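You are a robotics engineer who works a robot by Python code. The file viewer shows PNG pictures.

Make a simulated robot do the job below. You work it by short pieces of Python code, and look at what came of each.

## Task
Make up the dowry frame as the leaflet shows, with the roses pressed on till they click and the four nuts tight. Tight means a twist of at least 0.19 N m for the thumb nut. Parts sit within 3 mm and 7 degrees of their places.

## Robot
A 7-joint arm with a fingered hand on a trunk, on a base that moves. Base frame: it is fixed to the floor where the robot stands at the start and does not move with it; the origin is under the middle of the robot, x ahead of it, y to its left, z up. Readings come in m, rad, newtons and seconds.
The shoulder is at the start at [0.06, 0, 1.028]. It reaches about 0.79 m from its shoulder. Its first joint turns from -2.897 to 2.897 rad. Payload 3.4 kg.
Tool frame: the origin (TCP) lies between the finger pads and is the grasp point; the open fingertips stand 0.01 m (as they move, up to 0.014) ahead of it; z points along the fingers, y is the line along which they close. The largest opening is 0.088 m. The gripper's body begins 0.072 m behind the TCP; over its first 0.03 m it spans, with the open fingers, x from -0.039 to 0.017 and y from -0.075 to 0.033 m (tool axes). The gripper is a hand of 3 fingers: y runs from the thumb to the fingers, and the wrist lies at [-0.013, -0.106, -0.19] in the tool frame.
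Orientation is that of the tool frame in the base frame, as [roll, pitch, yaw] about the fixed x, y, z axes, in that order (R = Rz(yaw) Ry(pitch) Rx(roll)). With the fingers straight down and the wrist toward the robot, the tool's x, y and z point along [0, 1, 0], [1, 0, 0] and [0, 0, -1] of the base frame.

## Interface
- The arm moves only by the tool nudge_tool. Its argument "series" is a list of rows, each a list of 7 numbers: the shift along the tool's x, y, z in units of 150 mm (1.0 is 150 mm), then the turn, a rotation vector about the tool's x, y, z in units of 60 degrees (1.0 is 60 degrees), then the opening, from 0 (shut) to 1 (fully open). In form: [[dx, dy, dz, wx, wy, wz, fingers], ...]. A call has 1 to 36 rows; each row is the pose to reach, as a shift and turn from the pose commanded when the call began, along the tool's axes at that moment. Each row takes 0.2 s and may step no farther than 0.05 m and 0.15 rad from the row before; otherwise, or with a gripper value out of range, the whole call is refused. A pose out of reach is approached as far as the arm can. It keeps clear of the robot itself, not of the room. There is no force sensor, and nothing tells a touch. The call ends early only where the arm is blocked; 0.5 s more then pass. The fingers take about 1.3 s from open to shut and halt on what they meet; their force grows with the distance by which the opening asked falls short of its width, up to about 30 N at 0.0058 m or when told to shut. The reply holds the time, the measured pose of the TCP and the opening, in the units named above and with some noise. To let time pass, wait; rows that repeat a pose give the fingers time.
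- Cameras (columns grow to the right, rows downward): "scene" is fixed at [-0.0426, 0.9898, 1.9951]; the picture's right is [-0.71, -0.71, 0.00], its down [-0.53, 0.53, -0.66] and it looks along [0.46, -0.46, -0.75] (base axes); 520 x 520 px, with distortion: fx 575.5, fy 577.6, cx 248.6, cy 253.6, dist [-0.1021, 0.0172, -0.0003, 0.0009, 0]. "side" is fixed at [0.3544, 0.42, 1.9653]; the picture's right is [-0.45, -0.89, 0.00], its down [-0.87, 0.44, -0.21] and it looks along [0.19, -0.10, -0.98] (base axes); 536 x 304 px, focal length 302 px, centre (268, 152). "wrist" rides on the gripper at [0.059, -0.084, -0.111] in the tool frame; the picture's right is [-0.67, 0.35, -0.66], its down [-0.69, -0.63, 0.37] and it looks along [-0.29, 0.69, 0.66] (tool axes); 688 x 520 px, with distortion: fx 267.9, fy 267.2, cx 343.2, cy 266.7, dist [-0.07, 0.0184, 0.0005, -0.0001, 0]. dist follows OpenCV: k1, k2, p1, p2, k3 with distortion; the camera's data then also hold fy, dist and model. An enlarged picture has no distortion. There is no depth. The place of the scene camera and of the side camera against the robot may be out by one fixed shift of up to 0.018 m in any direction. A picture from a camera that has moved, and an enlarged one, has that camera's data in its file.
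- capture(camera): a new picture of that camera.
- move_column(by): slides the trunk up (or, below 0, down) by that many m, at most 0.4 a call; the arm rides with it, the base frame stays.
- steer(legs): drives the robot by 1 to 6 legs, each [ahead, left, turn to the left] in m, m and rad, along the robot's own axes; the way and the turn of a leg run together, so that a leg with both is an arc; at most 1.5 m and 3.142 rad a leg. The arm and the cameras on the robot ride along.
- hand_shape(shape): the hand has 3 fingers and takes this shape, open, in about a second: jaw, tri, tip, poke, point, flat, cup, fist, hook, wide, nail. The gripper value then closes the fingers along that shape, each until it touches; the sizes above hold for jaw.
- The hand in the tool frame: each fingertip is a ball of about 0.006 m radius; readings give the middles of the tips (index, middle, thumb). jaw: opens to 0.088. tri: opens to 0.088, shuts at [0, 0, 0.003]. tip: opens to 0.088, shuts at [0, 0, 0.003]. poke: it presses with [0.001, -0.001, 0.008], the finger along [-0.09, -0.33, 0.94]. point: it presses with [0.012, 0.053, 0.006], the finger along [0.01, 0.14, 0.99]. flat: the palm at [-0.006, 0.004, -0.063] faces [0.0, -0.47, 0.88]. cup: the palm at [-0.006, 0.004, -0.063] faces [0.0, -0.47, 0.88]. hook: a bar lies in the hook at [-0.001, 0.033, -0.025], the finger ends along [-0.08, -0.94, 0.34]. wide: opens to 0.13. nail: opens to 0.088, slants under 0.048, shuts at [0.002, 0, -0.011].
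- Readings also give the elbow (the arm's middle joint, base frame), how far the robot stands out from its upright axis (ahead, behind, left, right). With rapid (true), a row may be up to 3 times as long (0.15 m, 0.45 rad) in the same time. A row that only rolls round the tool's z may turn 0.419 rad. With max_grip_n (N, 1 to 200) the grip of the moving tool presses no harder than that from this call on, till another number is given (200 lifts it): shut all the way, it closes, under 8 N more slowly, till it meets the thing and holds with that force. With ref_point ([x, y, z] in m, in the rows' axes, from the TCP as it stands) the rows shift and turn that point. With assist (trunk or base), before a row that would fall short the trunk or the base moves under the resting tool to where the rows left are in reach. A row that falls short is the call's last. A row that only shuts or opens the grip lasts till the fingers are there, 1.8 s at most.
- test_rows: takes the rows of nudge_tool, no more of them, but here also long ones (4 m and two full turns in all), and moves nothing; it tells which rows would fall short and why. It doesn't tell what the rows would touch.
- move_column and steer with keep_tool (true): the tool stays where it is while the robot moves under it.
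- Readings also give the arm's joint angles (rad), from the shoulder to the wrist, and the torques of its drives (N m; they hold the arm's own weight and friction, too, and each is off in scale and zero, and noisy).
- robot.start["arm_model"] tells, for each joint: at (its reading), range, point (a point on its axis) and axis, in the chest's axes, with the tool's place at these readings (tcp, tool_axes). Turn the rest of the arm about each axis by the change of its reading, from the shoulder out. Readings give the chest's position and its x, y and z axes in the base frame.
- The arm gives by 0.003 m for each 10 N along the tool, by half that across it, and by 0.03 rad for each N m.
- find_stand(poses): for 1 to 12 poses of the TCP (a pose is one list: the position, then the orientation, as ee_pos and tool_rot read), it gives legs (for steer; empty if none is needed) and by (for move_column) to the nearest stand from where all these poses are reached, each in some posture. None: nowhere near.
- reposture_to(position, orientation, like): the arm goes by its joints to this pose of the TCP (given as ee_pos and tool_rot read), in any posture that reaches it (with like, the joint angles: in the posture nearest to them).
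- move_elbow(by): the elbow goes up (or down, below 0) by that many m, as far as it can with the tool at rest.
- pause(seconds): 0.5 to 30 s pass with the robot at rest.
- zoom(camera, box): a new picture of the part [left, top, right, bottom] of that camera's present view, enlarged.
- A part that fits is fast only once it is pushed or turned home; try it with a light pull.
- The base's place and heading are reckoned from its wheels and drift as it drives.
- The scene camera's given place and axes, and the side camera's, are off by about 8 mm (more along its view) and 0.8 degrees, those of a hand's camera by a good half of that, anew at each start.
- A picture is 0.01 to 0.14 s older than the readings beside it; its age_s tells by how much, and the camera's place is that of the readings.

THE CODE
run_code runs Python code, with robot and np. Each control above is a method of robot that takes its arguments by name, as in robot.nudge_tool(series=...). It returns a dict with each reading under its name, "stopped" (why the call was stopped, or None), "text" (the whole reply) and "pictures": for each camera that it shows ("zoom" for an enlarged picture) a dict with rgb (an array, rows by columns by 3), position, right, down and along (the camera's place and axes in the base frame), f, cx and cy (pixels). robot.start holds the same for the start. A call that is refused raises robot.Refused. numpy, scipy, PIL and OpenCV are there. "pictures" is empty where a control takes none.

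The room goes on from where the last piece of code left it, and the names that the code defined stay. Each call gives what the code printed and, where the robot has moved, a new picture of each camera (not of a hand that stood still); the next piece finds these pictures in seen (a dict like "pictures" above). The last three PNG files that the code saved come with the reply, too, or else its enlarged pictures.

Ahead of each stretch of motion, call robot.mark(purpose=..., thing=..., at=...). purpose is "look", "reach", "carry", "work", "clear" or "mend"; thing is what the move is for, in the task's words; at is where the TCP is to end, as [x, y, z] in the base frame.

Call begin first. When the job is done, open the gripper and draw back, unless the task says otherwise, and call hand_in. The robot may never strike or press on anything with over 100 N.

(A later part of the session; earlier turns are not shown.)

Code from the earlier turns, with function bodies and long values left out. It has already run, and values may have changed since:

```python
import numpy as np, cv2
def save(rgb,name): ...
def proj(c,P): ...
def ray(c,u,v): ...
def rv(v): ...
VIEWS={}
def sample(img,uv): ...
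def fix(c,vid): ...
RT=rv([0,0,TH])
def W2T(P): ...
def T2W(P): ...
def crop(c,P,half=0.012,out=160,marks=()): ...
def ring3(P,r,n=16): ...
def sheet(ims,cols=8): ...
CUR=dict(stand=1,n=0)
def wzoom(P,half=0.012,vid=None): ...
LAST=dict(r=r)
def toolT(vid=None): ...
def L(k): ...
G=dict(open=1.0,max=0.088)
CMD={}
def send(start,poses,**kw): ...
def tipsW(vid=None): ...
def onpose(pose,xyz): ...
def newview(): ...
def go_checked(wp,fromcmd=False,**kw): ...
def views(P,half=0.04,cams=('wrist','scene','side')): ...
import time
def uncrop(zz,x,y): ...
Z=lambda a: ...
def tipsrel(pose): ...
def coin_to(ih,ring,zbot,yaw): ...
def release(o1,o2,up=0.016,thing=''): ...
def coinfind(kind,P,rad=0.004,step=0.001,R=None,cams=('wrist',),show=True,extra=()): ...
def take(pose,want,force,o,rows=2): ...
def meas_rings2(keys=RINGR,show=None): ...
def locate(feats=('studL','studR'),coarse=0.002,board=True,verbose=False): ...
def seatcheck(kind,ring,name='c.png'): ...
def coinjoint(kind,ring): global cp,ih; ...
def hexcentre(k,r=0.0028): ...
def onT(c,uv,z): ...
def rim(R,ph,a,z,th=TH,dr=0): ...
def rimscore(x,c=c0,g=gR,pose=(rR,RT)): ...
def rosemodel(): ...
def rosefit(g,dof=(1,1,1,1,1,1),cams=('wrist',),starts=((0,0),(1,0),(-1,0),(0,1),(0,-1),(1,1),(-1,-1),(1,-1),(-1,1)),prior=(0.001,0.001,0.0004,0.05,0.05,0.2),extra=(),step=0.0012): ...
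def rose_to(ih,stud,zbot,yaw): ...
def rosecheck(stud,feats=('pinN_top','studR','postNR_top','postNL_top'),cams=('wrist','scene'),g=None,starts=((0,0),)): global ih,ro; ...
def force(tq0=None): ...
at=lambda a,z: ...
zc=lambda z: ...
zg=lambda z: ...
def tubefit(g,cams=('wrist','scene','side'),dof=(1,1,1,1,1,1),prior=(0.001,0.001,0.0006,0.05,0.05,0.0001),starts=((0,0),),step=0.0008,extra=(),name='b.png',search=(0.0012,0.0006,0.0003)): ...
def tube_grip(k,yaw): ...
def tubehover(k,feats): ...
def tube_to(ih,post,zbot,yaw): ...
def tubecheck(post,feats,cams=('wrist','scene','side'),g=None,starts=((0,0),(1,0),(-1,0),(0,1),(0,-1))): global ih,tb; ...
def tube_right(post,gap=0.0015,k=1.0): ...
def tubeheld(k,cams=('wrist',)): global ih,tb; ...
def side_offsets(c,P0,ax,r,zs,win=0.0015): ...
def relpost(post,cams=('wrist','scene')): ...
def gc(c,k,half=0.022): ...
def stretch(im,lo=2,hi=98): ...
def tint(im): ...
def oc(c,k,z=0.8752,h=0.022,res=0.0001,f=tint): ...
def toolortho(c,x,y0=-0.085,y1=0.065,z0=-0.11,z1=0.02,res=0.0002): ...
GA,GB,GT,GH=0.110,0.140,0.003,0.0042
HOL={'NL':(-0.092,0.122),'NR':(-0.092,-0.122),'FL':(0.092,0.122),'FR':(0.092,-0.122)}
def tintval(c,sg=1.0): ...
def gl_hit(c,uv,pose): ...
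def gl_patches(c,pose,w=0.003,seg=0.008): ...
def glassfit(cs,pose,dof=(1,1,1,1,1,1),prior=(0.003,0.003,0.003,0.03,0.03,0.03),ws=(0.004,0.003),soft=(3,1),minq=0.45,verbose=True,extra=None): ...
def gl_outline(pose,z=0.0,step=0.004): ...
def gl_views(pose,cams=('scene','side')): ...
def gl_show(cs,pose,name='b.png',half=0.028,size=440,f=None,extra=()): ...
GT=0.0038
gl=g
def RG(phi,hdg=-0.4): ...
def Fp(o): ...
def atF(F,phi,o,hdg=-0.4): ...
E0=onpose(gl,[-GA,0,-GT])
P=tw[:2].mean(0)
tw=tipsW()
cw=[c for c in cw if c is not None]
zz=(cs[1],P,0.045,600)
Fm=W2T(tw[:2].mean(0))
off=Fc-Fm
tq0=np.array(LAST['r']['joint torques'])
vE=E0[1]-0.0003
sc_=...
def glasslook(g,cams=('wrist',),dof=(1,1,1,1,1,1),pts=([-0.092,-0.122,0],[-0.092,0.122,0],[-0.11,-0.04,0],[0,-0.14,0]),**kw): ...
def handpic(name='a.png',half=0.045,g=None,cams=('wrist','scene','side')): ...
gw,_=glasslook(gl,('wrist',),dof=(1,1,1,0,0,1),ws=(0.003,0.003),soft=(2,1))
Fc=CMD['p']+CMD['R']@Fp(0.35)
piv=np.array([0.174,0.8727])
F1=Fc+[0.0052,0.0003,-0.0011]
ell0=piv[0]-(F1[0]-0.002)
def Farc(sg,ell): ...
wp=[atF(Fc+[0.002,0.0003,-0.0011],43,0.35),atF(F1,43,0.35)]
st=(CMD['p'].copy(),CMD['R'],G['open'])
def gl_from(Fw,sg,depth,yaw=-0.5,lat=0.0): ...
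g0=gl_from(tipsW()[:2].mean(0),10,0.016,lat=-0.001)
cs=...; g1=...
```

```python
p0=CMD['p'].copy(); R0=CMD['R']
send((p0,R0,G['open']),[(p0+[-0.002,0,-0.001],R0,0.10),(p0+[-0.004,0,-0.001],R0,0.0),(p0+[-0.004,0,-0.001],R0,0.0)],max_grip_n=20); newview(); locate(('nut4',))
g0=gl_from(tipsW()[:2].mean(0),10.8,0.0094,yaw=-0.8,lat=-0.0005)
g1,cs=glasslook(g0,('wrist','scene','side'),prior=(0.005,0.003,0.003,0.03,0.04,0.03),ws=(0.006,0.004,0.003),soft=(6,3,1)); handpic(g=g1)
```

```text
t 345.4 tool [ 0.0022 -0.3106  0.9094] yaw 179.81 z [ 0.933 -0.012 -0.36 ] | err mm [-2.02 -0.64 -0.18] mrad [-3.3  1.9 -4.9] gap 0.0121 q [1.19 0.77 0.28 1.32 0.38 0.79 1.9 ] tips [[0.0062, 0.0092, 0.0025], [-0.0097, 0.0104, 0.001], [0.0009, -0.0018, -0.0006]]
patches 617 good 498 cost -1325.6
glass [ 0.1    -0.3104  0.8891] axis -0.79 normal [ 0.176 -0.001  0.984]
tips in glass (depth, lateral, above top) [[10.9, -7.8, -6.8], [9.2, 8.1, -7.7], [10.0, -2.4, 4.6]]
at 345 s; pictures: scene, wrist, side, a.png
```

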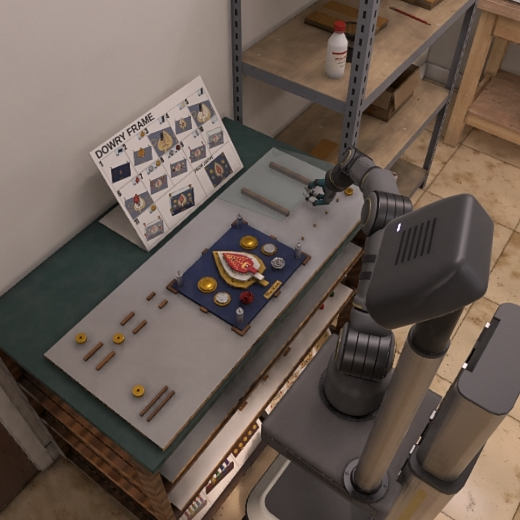

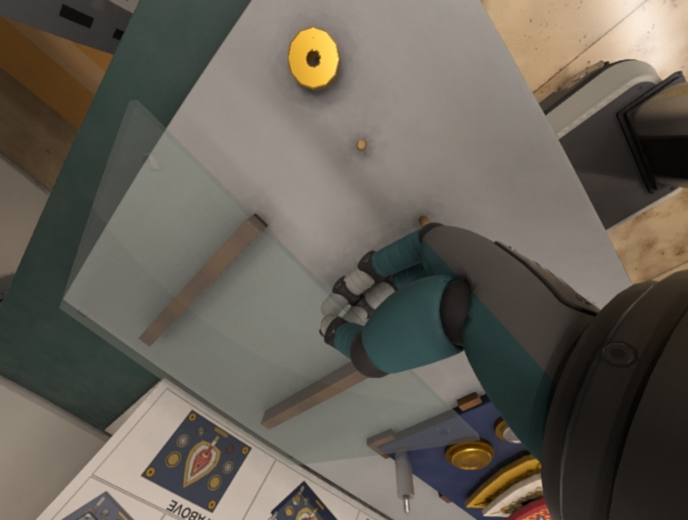

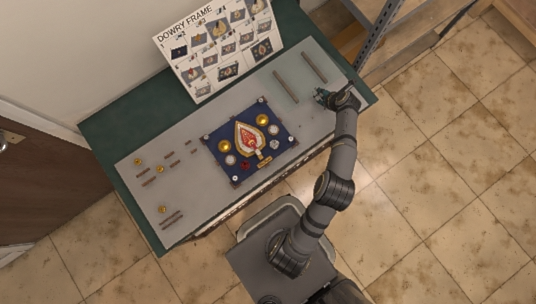

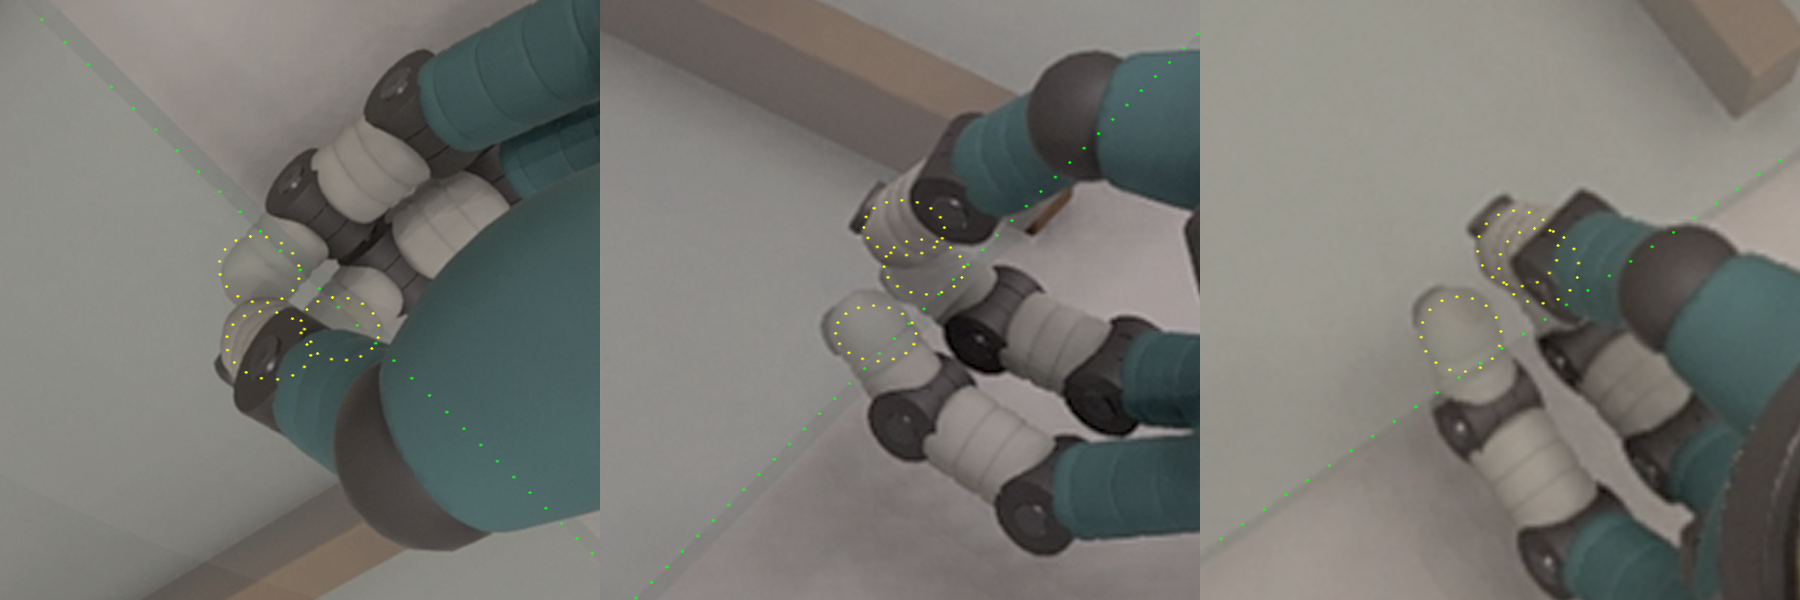

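```python
Pw=g1[0]+g1[1]@[-GA+0.010,-0.0005,-GT/2]; p,R=toolT(); PIN=R.T@(W2T(Pw)-p); print('pinch point in tool',PIN*1000)
err=p-CMD['p']
def atP(P,phi,hdg=-0.4): R=RG(phi,hdg); return (np.array(P,float)-R@PIN-err*0.5,R,0.0)
vP=W2T(Pw)[1]
wp=[atP([-0.014,vP,0.8745+0.07],26),atP([-0.027,vP,0.8745+0.11],31.5),atP([-0.038,vP,0.8745+0.15],37),atP([-0.046,vP,0.8745+0.186],43)]
go_checked(wp,fromcmd=True,v=0.014,w=0.05,smooth=0.3,ramp=3,quiet=True); locate(('nut4',))
def gl_pin(sg,depth,yaw=-0.8,lat=0.0):
    p,R_=toolT(); R=RT@Z(yaw)@rv([0,np.radians(sg),0]); return T2W(p+R_@PIN)-R@np.array([-GA+depth,lat,-GT/2]),R
def gl_search(depth,sgs,yaw=-0.8,cams=('scene','side'),lat=0.0):
    out=[]; cs=gl_views(gl_pin(np.mean(sgs),depth,yaw,lat),cams)
    for sg in sgs:
        g=gl_pin(sg,depth,yaw,lat); o=[]
        for c in cs:
            for uv,t,xy,s in gl_patches(c,g,0.005):
                m=np.tanh(gl_hit(c,uv,g)/(s*4)); m=m-m.mean(); t=t-t.mean(); o.append((m@t)/np.sqrt((m@m+1e-3*len(m))*(t@t+1e-6*len(m))))
        out.append(np.mean(np.clip(o,0,1)**4))
    print(dict(zip(np.round(sgs,1),np.round(out,2)))); return gl_pin(sgs[int(np.argmax(out))],depth,yaw,lat)
def gl_info(g):
    R=RT.T@g[1]; print('slope',round(np.degrees(np.arcsin(-R[2,0])),1),'far corners (underside)',[onpose(g,[GA,y,-GT]).round(4).tolist() for y in(GB,-GB)])
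    print('holes (underside) - post tops mm',{k:((onpose(g,[*HOL[k],-GT])-L('post'+k+'_top'))*1000).round(1).tolist() for k in HOL})
g0=gl_search(0.010,np.arange(54,68,1.0))
g1,cs=glasslook(g0,('wrist','scene','side'),prior=(0.005,0.003,0.003,0.03,0.04,0.03),ws=(0.006,0.004,0.003),soft=(6,3,1)); gl_info(g1); handpic(g=g1); gl_show([c for c in cs if '_k' in c],g1,f=tint)
```

```text
pinch point in tool [-1.0543351   4.5656774   0.68109068]
t 348.7 tool [-0.0427 -0.3115  1.0644] yaw 179.42 z [ 0.728 -0.006 -0.685] | err mm [-0.34 -1.15 -0.02] mrad [ 0.8  4.6 -2.4] gap 0.007 q [0.98 0.76 0.07 0.67 0.09 1.61 2.21] tips [[0.0071, 0.0068, 0.0016], [-0.0093, 0.0088, 0.0027], [0.0027, -0.0044, 0.0009]]
{np.float64(54.0): np.float64(0.03), np.float64(55.0): np.float64(0.03), np.float64(56.0): np.float64(0.03), np.float64(57.0): np.float64(0.03), np.float64(58.0): np.float64(0.03), np.float64(59.0): np.float64(0.04), np.float64(60.0): np.float64(0.05), np.float64(61.0): np.float64(0.11), np.float64(62.0): np.float64(0.27), np.float64(63.0): np.float64(0.1), np.float64(64.0): np.float64(0.07), np.float64(65.0): np.float64(0.07), np.float64(66.0): np.float64(0.07), np.float64(67.0): np.float64(0.07)}
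patches 941 good 465 cost -906.2
glass [ 0.0051 -0.3143  0.9727] axis -2.77 normal [0.889 0.003 0.458]
tips in glass (depth, lateral, above top) [[10.5, -6.4, -6.5], [11.9, 10.0, -7.8], [6.0, -2.2, 3.9]]
slope 62.7 far corners (underside) [[0.0532, -0.1768, 0.8703], [0.0511, -0.4567, 0.8762]]
holes (underside) - post tops mm {'NL': [52.5, -312.2, 131.3], 'NR': [50.7, -312.2, 136.4], 'FL': [-47.2, -316.3, -32.3], 'FR': [-49.0, -316.4, -27.1]}
at 349 s; pictures: scene, wrist, side, a.png, b.png
```

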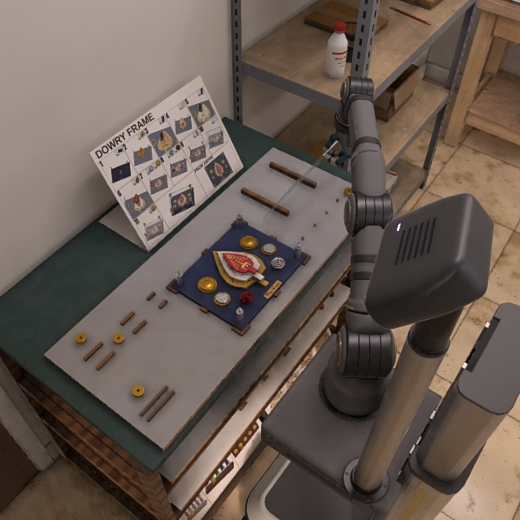

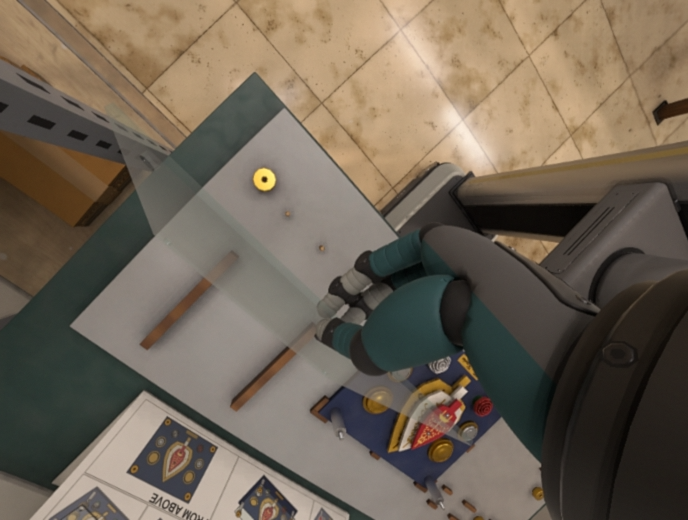

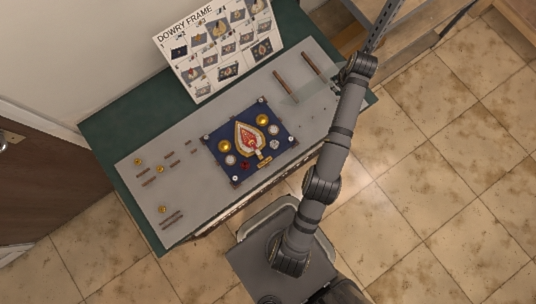

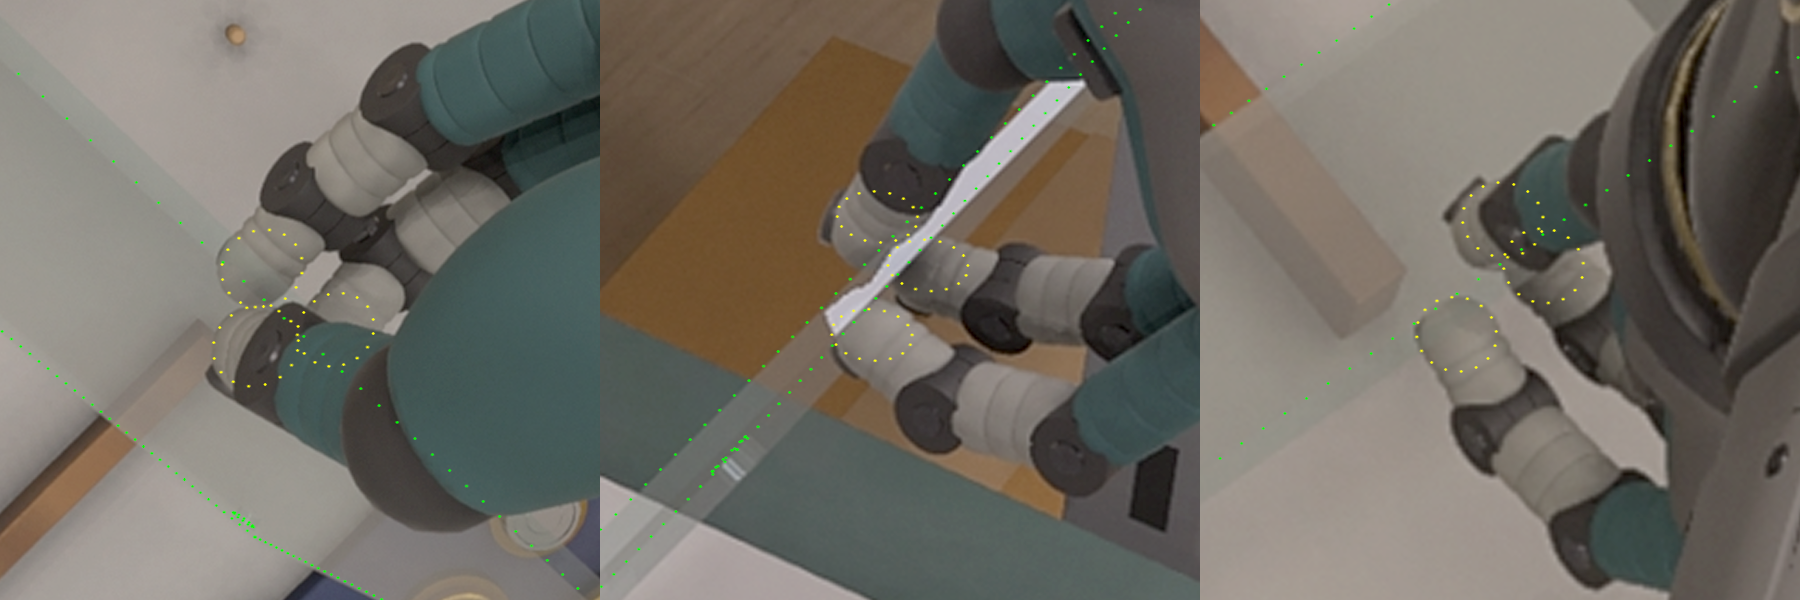

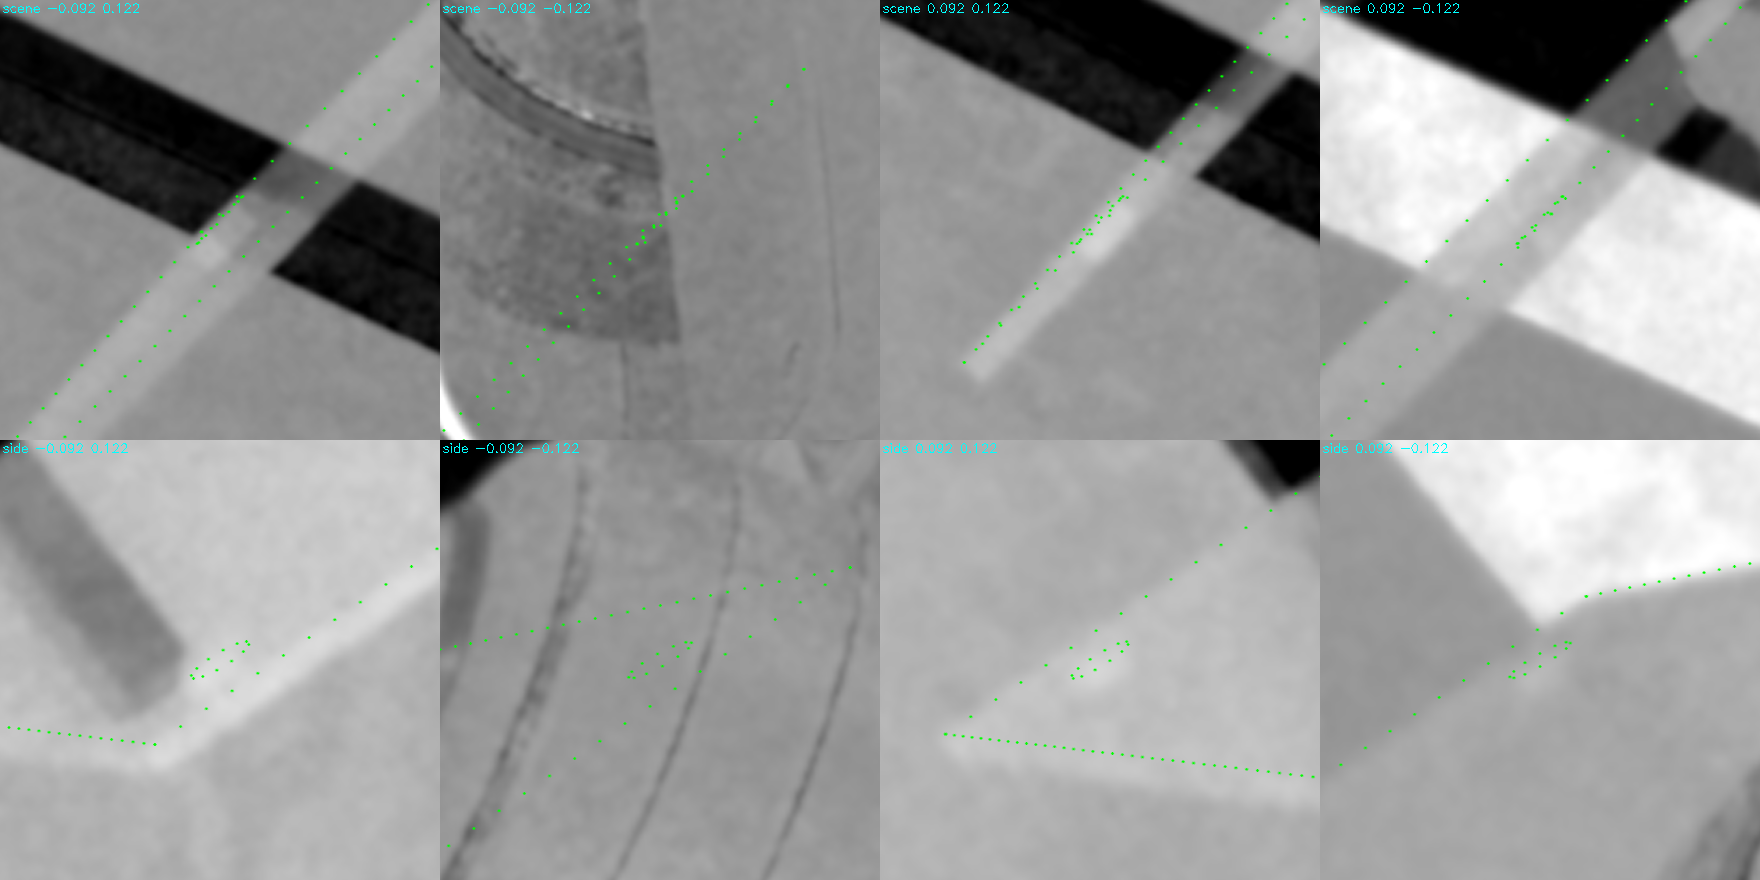

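```python
p0=CMD['p'].copy(); R0=CMD['R']; dn=(RT.T@g1[1])[:,0].copy(); dn[1]=0; dn/=np.linalg.norm(dn); sh_=-R0[:,1]*0.003
send((p0,R0,0.0),[(p0+sh_-[0,0,0.0005],R0,0.13),(p0+sh_+dn*0.004,R0,0.13),(p0+sh_+dn*0.009,R0,0.13),(p0+sh_+dn*0.0135,R0,0.13)]); newview(); locate(('nut4',))
g2,cs=glasslook(g1,('wrist','scene','side'),prior=(0.005,0.003,0.003,0.03,0.04,0.03),ws=(0.006,0.004,0.003),soft=(6,3,1)); gl_info(g2); handpic(g=g2); gl_show([c for c in cs if '_k' in c],g2,f=tint)
```

```text
t 350.1 tool [-0.0363 -0.3116  1.0559] yaw 179.34 z [ 0.731 -0.008 -0.682] | err mm [-2.18 -1.32  1.34] mrad [ 0.2  0.2 -4.3] gap 0.0131 q [0.97 0.78 0.07 0.67 0.09 1.59 2.22] tips [[0.0084, 0.01, 0.0018], [-0.0093, 0.0088, 0.0027], [0.0019, -0.0073, 0.0006]]
patches 946 good 448 cost -917.6
glass [ 0.0049 -0.3128  0.973 ] axis -2.39 normal [ 0.9   -0.032  0.434]
tips in glass (depth, lateral, above top) [[22.8, -9.1, -9.6], [23.0, 8.7, -8.6], [15.3, -2.3, 5.9]]
slope 64.3 far corners (underside) [[0.0543, -0.1748, 0.8719], [0.0441, -0.4546, 0.8726]]
holes (underside) - post tops mm {'NL': [58.0, -311.0, 135.0], 'NR': [49.2, -310.9, 135.6], 'FL': [-46.3, -314.4, -30.8], 'FR': [-55.0, -314.4, -30.2]}
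at 350 s; pictures: scene, wrist, side, a.png, b.png
```

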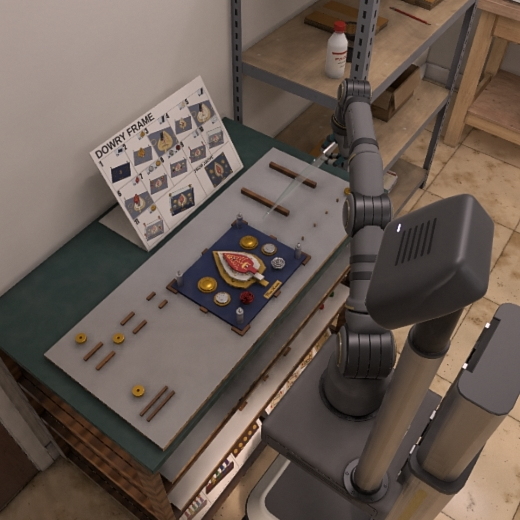

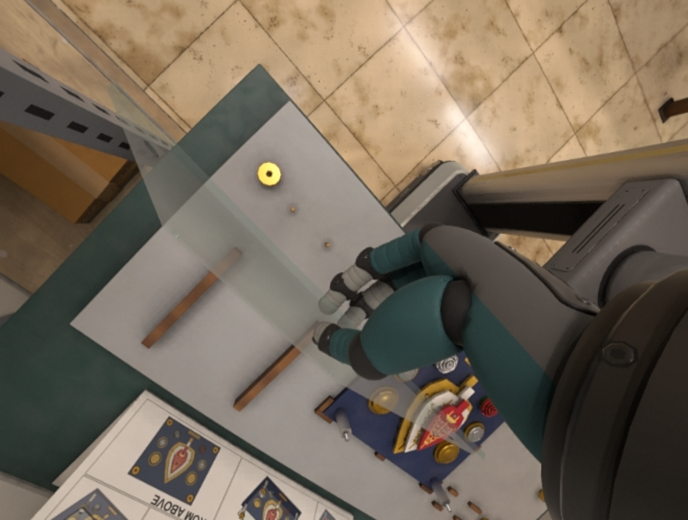

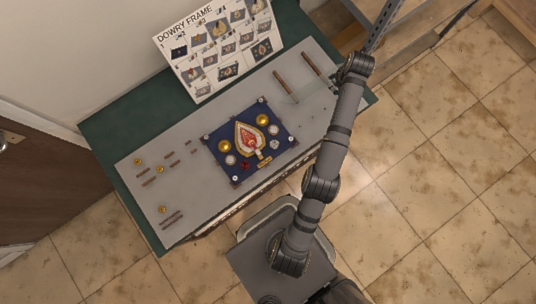

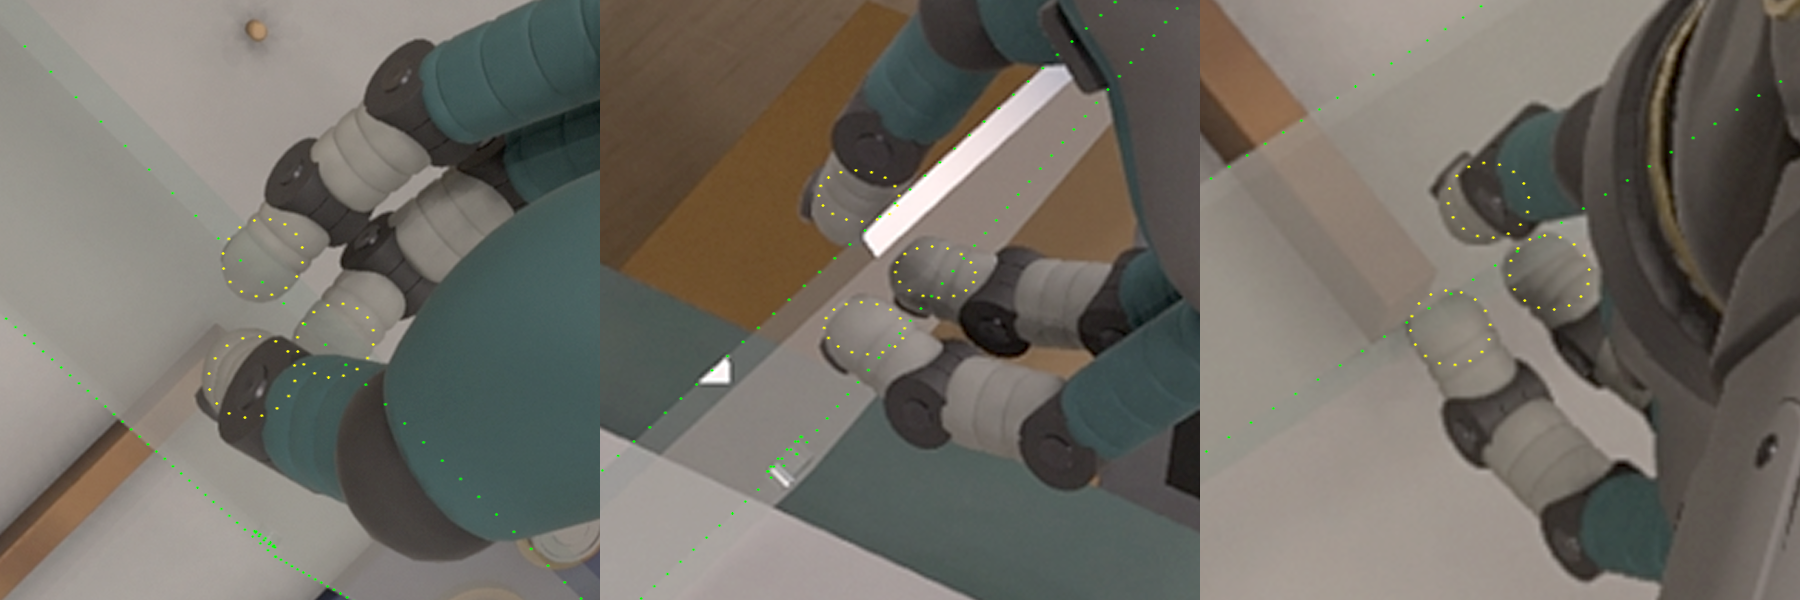

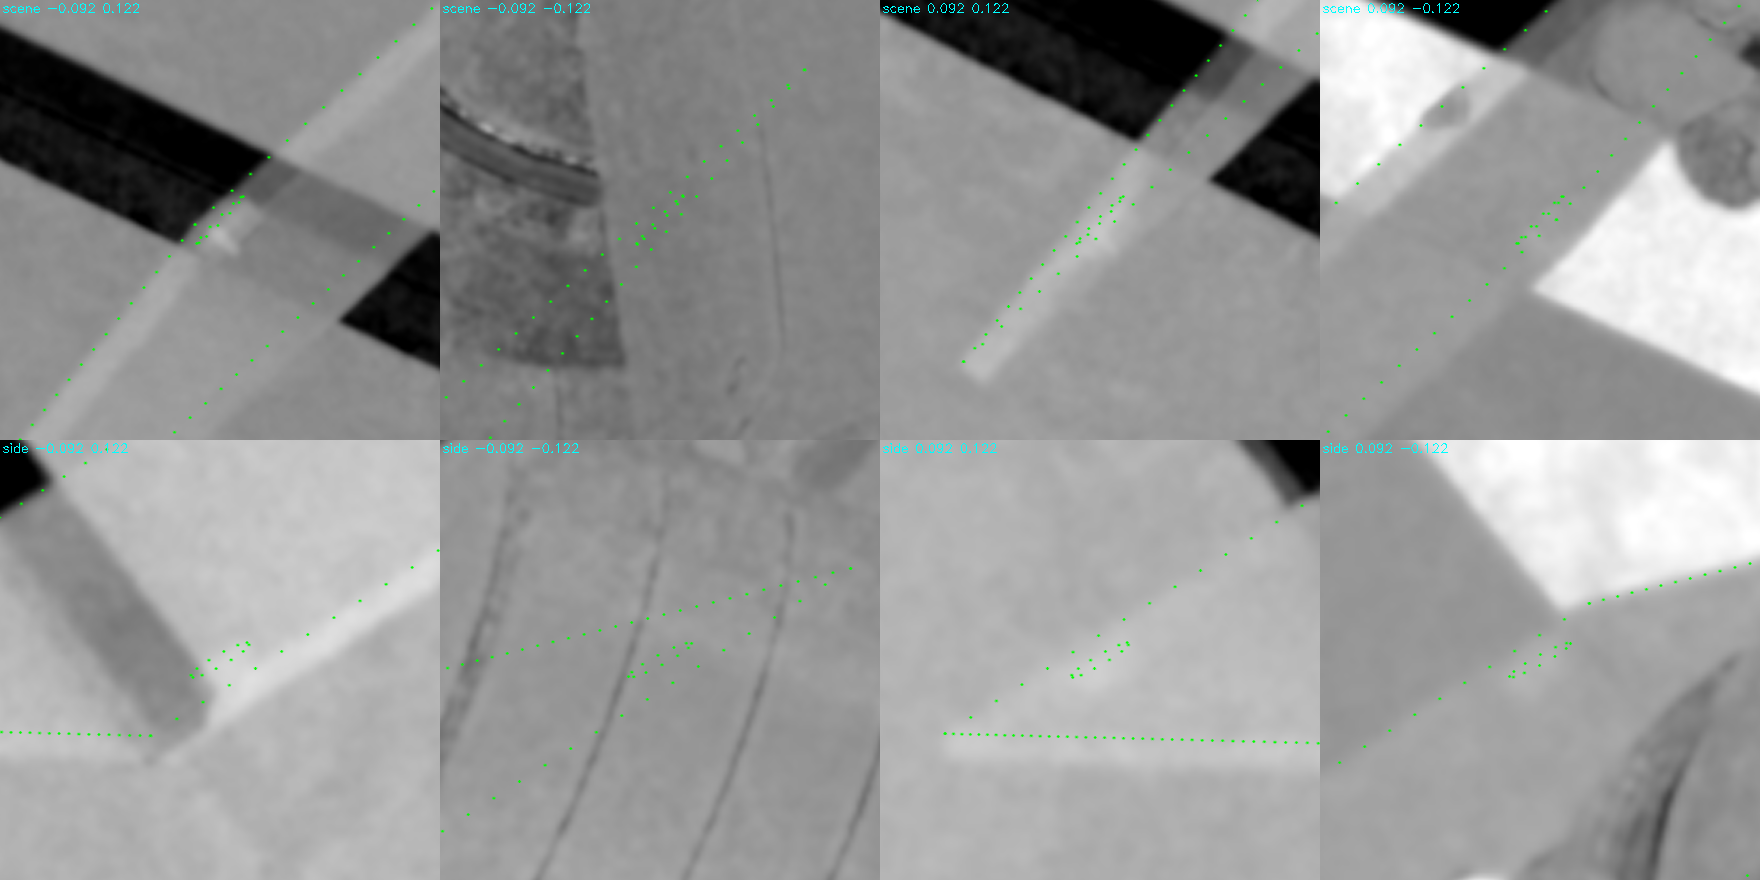

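```python
p0=CMD['p'].copy(); R0=CMD['R']
send((p0,R0,G['open']),[(p0+R0[:,1]*0.001,R0,0.0),(p0+R0[:,1]*0.001,R0,0.0)],max_grip_n=25)
go_checked([(CMD['p']+[-0.006,0.002,0.022],R0,None)],fromcmd=True,v=0.008,quiet=True); time.sleep(0.3); newview(); locate(('nut4',))
g0=gl_search(0.019,np.arange(58,76,1.0),yaw=-1.5)
g2,cs=glasslook(g0,('wrist','scene','side'),prior=(0.005,0.003,0.003,0.03,0.04,0.03),ws=(0.006,0.004,0.003),soft=(6,3,1)); gl_info(g2); handpic(g=g2); gl_show([c for c in cs if '_k' in c],g2,f=tint)
```

```text
t 353.3 tool [-0.0414 -0.3079  1.077 ] yaw 179.5 z [ 0.727 -0.007 -0.687] | err mm [-0.56  0.38  1.19] mrad [-0.6  6.8 -2.5] gap 0.0072 q [0.98 0.77 0.06 0.61 0.09 1.66 2.22] tips [[0.0044, 0.0073, 0.0017], [-0.0095, 0.0071, 0.0022], [0.0003, -0.0042, 0.0005]]
{np.float64(58.0): np.float64(0.02), np.float64(59.0): np.float64(0.02), np.float64(60.0): np.float64(0.03), np.float64(61.0): np.float64(0.03), np.float64(62.0): np.float64(0.03), np.float64(63.0): np.float64(0.04), np.float64(64.0): np.float64(0.02), np.float64(65.0): np.float64(0.01), np.float64(66.0): np.float64(0.01), np.float64(67.0): np.float64(0.01), np.float64(68.0): np.float64(0.01), np.float64(69.0): np.float64(0.01), np.float64(70.0): np.float64(0.02), np.float64(71.0): np.float64(0.02), np.float64(72.0): np.float64(0.02), np.float64(73.0): np.float64(0.02), np.float64(74.0): np.float64(0.02), np.float64(75.0): np.float64(0.02)}
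patches 938 good 108 cost -348.0
glass [ 2.000e-04 -3.080e-01  9.831e-01] axis -4.61 normal [ 0.88  -0.046  0.473]
tips in glass (depth, lateral, above top) [[11.7, -7.9, 1.7], [11.6, 6.0, 1.5], [6.7, -3.6, 12.0]]
slope 61.8 far corners (underside) [[0.057, -0.1723, 0.8828], [0.0405, -0.4518, 0.886]]
holes (underside) - post tops mm {'NL': [52.7, -304.5, 142.0], 'NR': [38.3, -304.1, 144.8], 'FL': [-44.7, -311.6, -20.2], 'FR': [-58.9, -311.3, -17.4]}
at 353 s; pictures: scene, wrist, side, a.png, b.png
```

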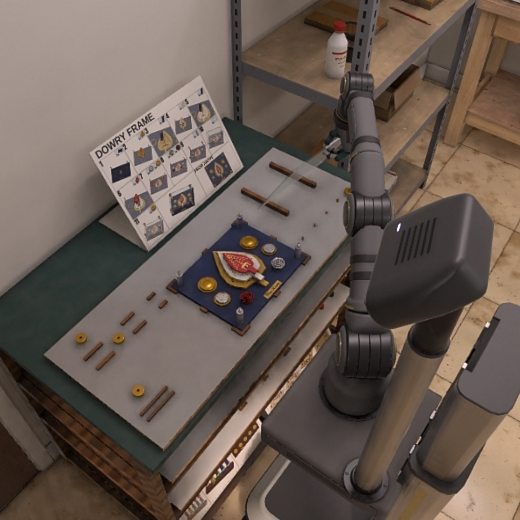

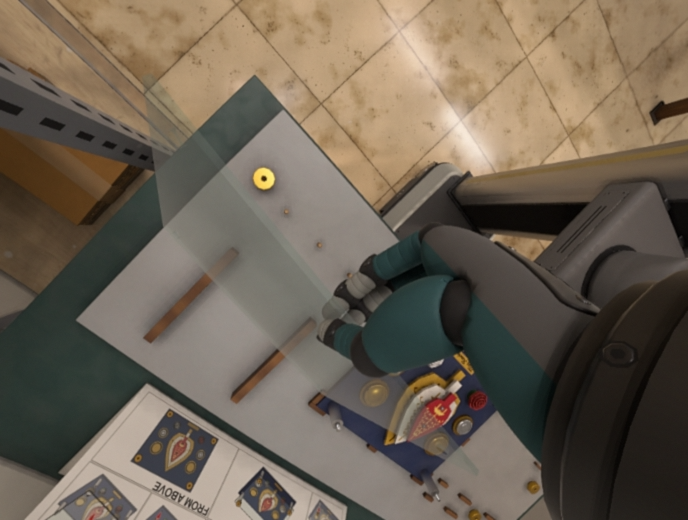

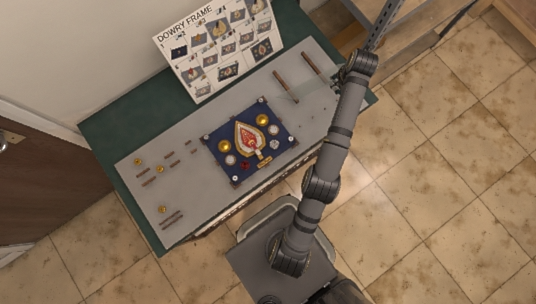

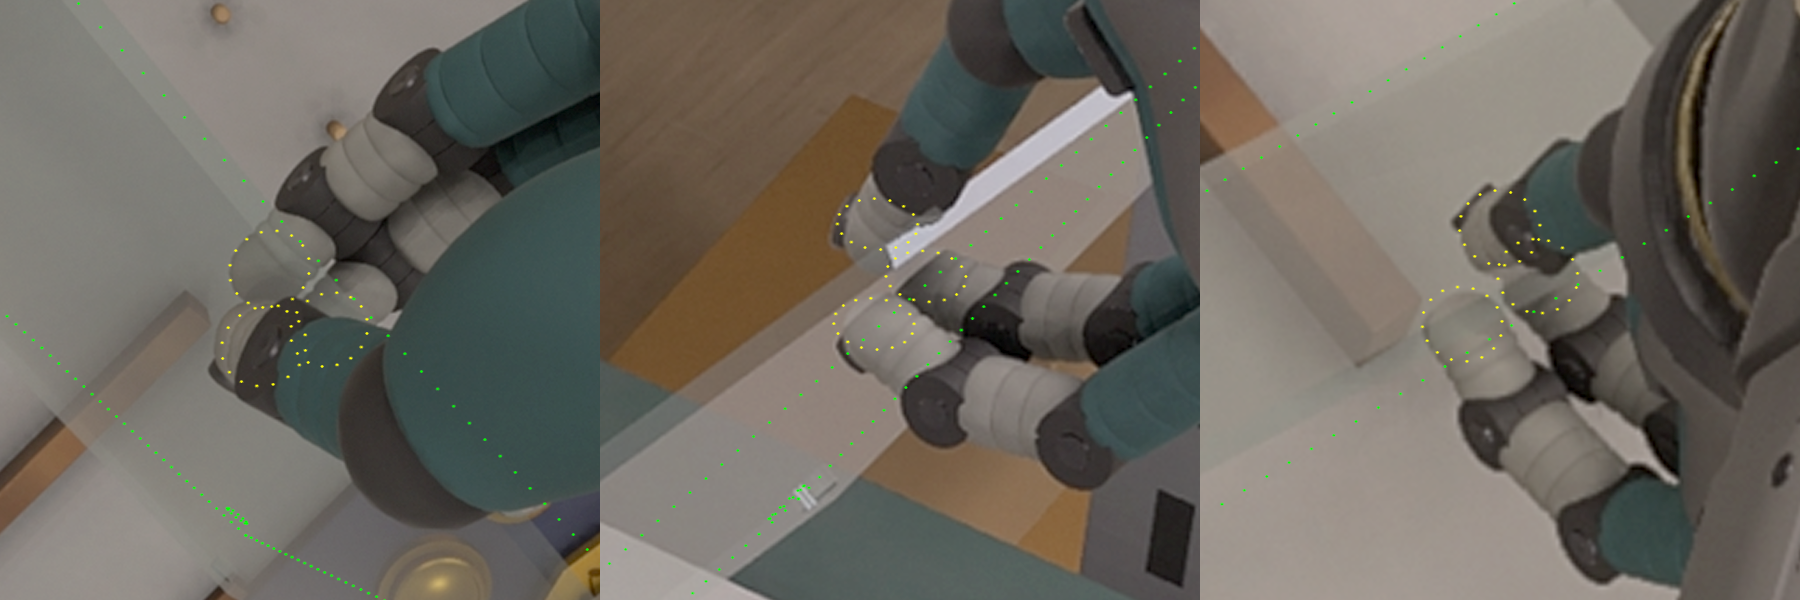

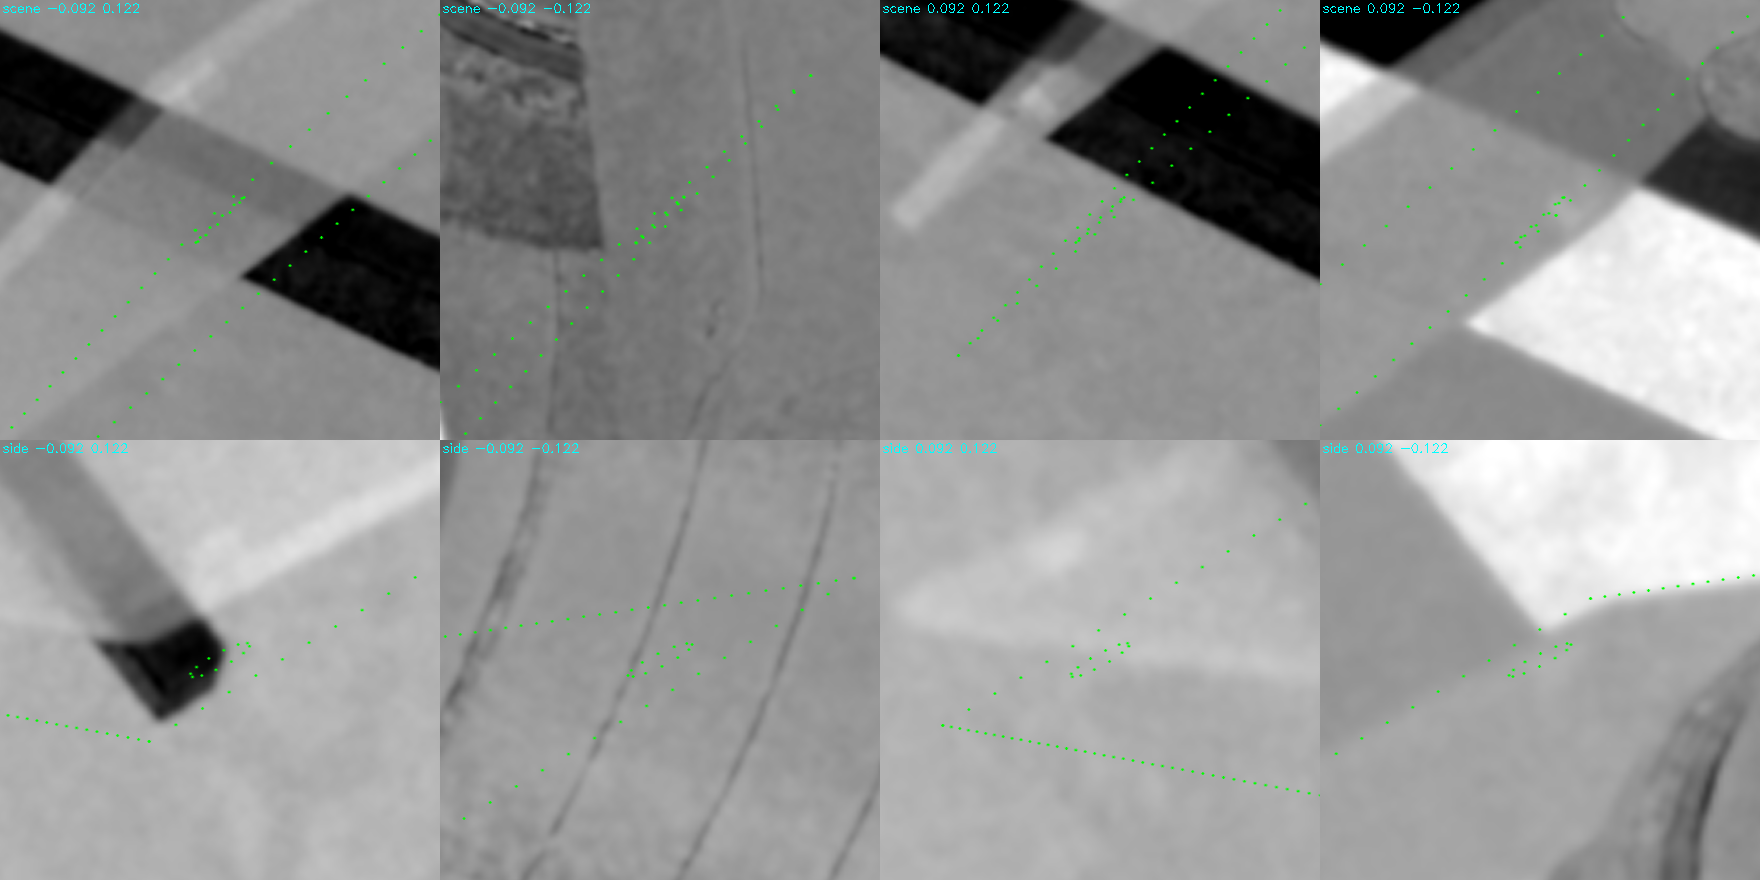

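```python
_s=np.linspace(-1,1,26)[1:-1]
OUT=np.array([[GA*s,sg*GB,-GT/2] for sg in(-1,1) for s in _s]+[[sg*GA,GB*s,-GT/2] for sg in(-1,1) for s in _s]); OUTT=np.array([[1,0,0]]*48+[[0,1,0]]*48,float); OUTN=np.array([[0,-1,0]]*24+[[0,1,0]]*24+[[-1,0,0]]*24+[[1,0,0]]*24,float)
def fastscore(cs,g,d=0.004):
    tot=0; P=g[0]+OUT@g[1].T
    for c in cs:
        dz=(P-c['position'])@c['along']; uv=proj(c,P); t=proj(c,P+1e-4*OUTT@g[1].T)-uv; t/=np.linalg.norm(t,axis=1)[:,None]+1e-12; n=np.c_[t[:,1],-t[:,0]]; n*=np.sign(np.sum(n*(proj(c,P+1e-4*OUTN@g[1].T)-uv),1))[:,None]
        w=np.clip(d*c['f']/np.abs(dz),2,40)[:,None]; H,W=c['rgb'].shape[:2]; a=uv-n*w; b=uv+n*w; ok=(dz>0.03)&(np.minimum(a,b).min(1)>1)&(np.maximum(a,b)[:,0]<W-1)&(np.maximum(a,b)[:,1]<H-1)
        if ok.any(): T_=tintval(c,1.5); df=sample(T_,a[ok])-sample(T_,b[ok]); tot+=np.sum(np.clip(df,-0.04,0.04)*(np.abs(df)<0.25))
    return tot/0.04
def gl_rot(Pw,sg,tw,ro_,depth,lat=0.0):
    R=RT@rv([0,np.radians(sg),0])@rv([np.radians(tw),0,0])@Z(ro_); return Pw-R@np.array([-GA+depth,lat,-GT/2]),R
def pinchW(): t=tipsW(); return (t[:2].mean(0)+t[2])/2
def gl_global(sgs,tws,ros,depth,lat=-0.001,cams=('scene','side')):
    Pw=pinchW(); cs=gl_views(gl_rot(Pw,np.mean(sgs),np.mean(tws),np.mean(ros),depth,lat),cams)+[fix(VIEWS[CUR['vid']]['pic'],CUR['vid'])] ; 
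    cs[-1]=undist(cs[-1])
    res=sorted(((fastscore(cs,gl_rot(Pw,a,b,c_,depth,lat)),a,b,c_) for a in sgs for b in tws for c_ in ros),reverse=True); print(np.round(res[:4],1).tolist()); return gl_rot(Pw,*res[0][1:],depth,lat)
print(VIEWS[CUR['vid']]['pic'].keys())
```

```text
dict_keys(['position', 'right', 'down', 'along', 'f', 'cx', 'cy', 'fy', 'dist', 'model', 'age_s', 'rgb'])
at 353 s; pictures: none, as the robot has not moved
```

```python
undist=lambda c:c
def gl_pic(g,name='a.png'):
    c=fix(VIEWS[CUR['vid']]['pic'],CUR['vid']); im=cv2.resize(np.clip(255*(c['rgb']/255.)**0.8,0,255).astype(np.uint8),None,fx=2,fy=2,interpolation=cv2.INTER_CUBIC); Q=gl_outline(g,step=0.008); Q=Q[(Q-c['position'])@c['along']>0.03]
    for q in proj(c,Q)*2: cv2.circle(im,(int(q[0]),int(q[1])),1,(0,255,0),-1)
    save(im,name)
def gl_rel(g):
    R=RT.T@g[1]; sg=np.degrees(np.arctan2(R[0,2],R[2,2])); M=rv([0,-np.radians(sg),0])@R; print('slope',round(sg,2),'twist',round(np.degrees(np.arctan2(-M[1,2],M[2,2])),2),'roll',round(np.degrees(np.arctan2(M[1,0],M[0,0])),2))
t0=time.time(); g0=gl_global(np.arange(54,72,1.0),np.arange(-12,12.1,1.5),np.arange(-4,4.1,1.0),0.019); print(time.time()-t0)
g2,cs=glasslook(g0,('wrist','scene','side'),prior=(0.005,0.003,0.003,0.03,0.04,0.03),ws=(0.006,0.004,0.003),soft=(6,3,1)); gl_info(g2); gl_rel(g2); gl_pic(g2); gl_show([c for c in cs if '_k' in c],g2,f=tint)
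```

```text
[[158.2, 61.0, 7.5, 2.0], [156.9, 61.0, 7.5, 4.0], [151.4, 61.0, 7.5, 3.0], [141.0, 61.0, 7.5, 1.0]]
16.421621799468994
patches 913 good 407 cost -856.6
glass [ 0.0039 -0.31    0.9937] axis -2.9 normal [ 0.87  -0.114  0.479]
tips in glass (depth, lateral, above top) [[19.0, -5.2, -5.7], [19.2, 8.7, -6.8], [14.3, -0.1, 4.4]]
slope 61.3 far corners (underside) [[0.069, -0.1732, 0.9], [0.0378, -0.4513, 0.8906]]
holes (underside) - post tops mm {'NL': [62.1, -308.1, 157.7], 'NR': [35.0, -306.5, 149.5], 'FL': [-33.7, -312.6, -3.7], 'FR': [-60.8, -311.1, -11.9]}
slope 61.18 twist 6.55 roll -1.39
at 353 s; pictures: a.png, b.png
```

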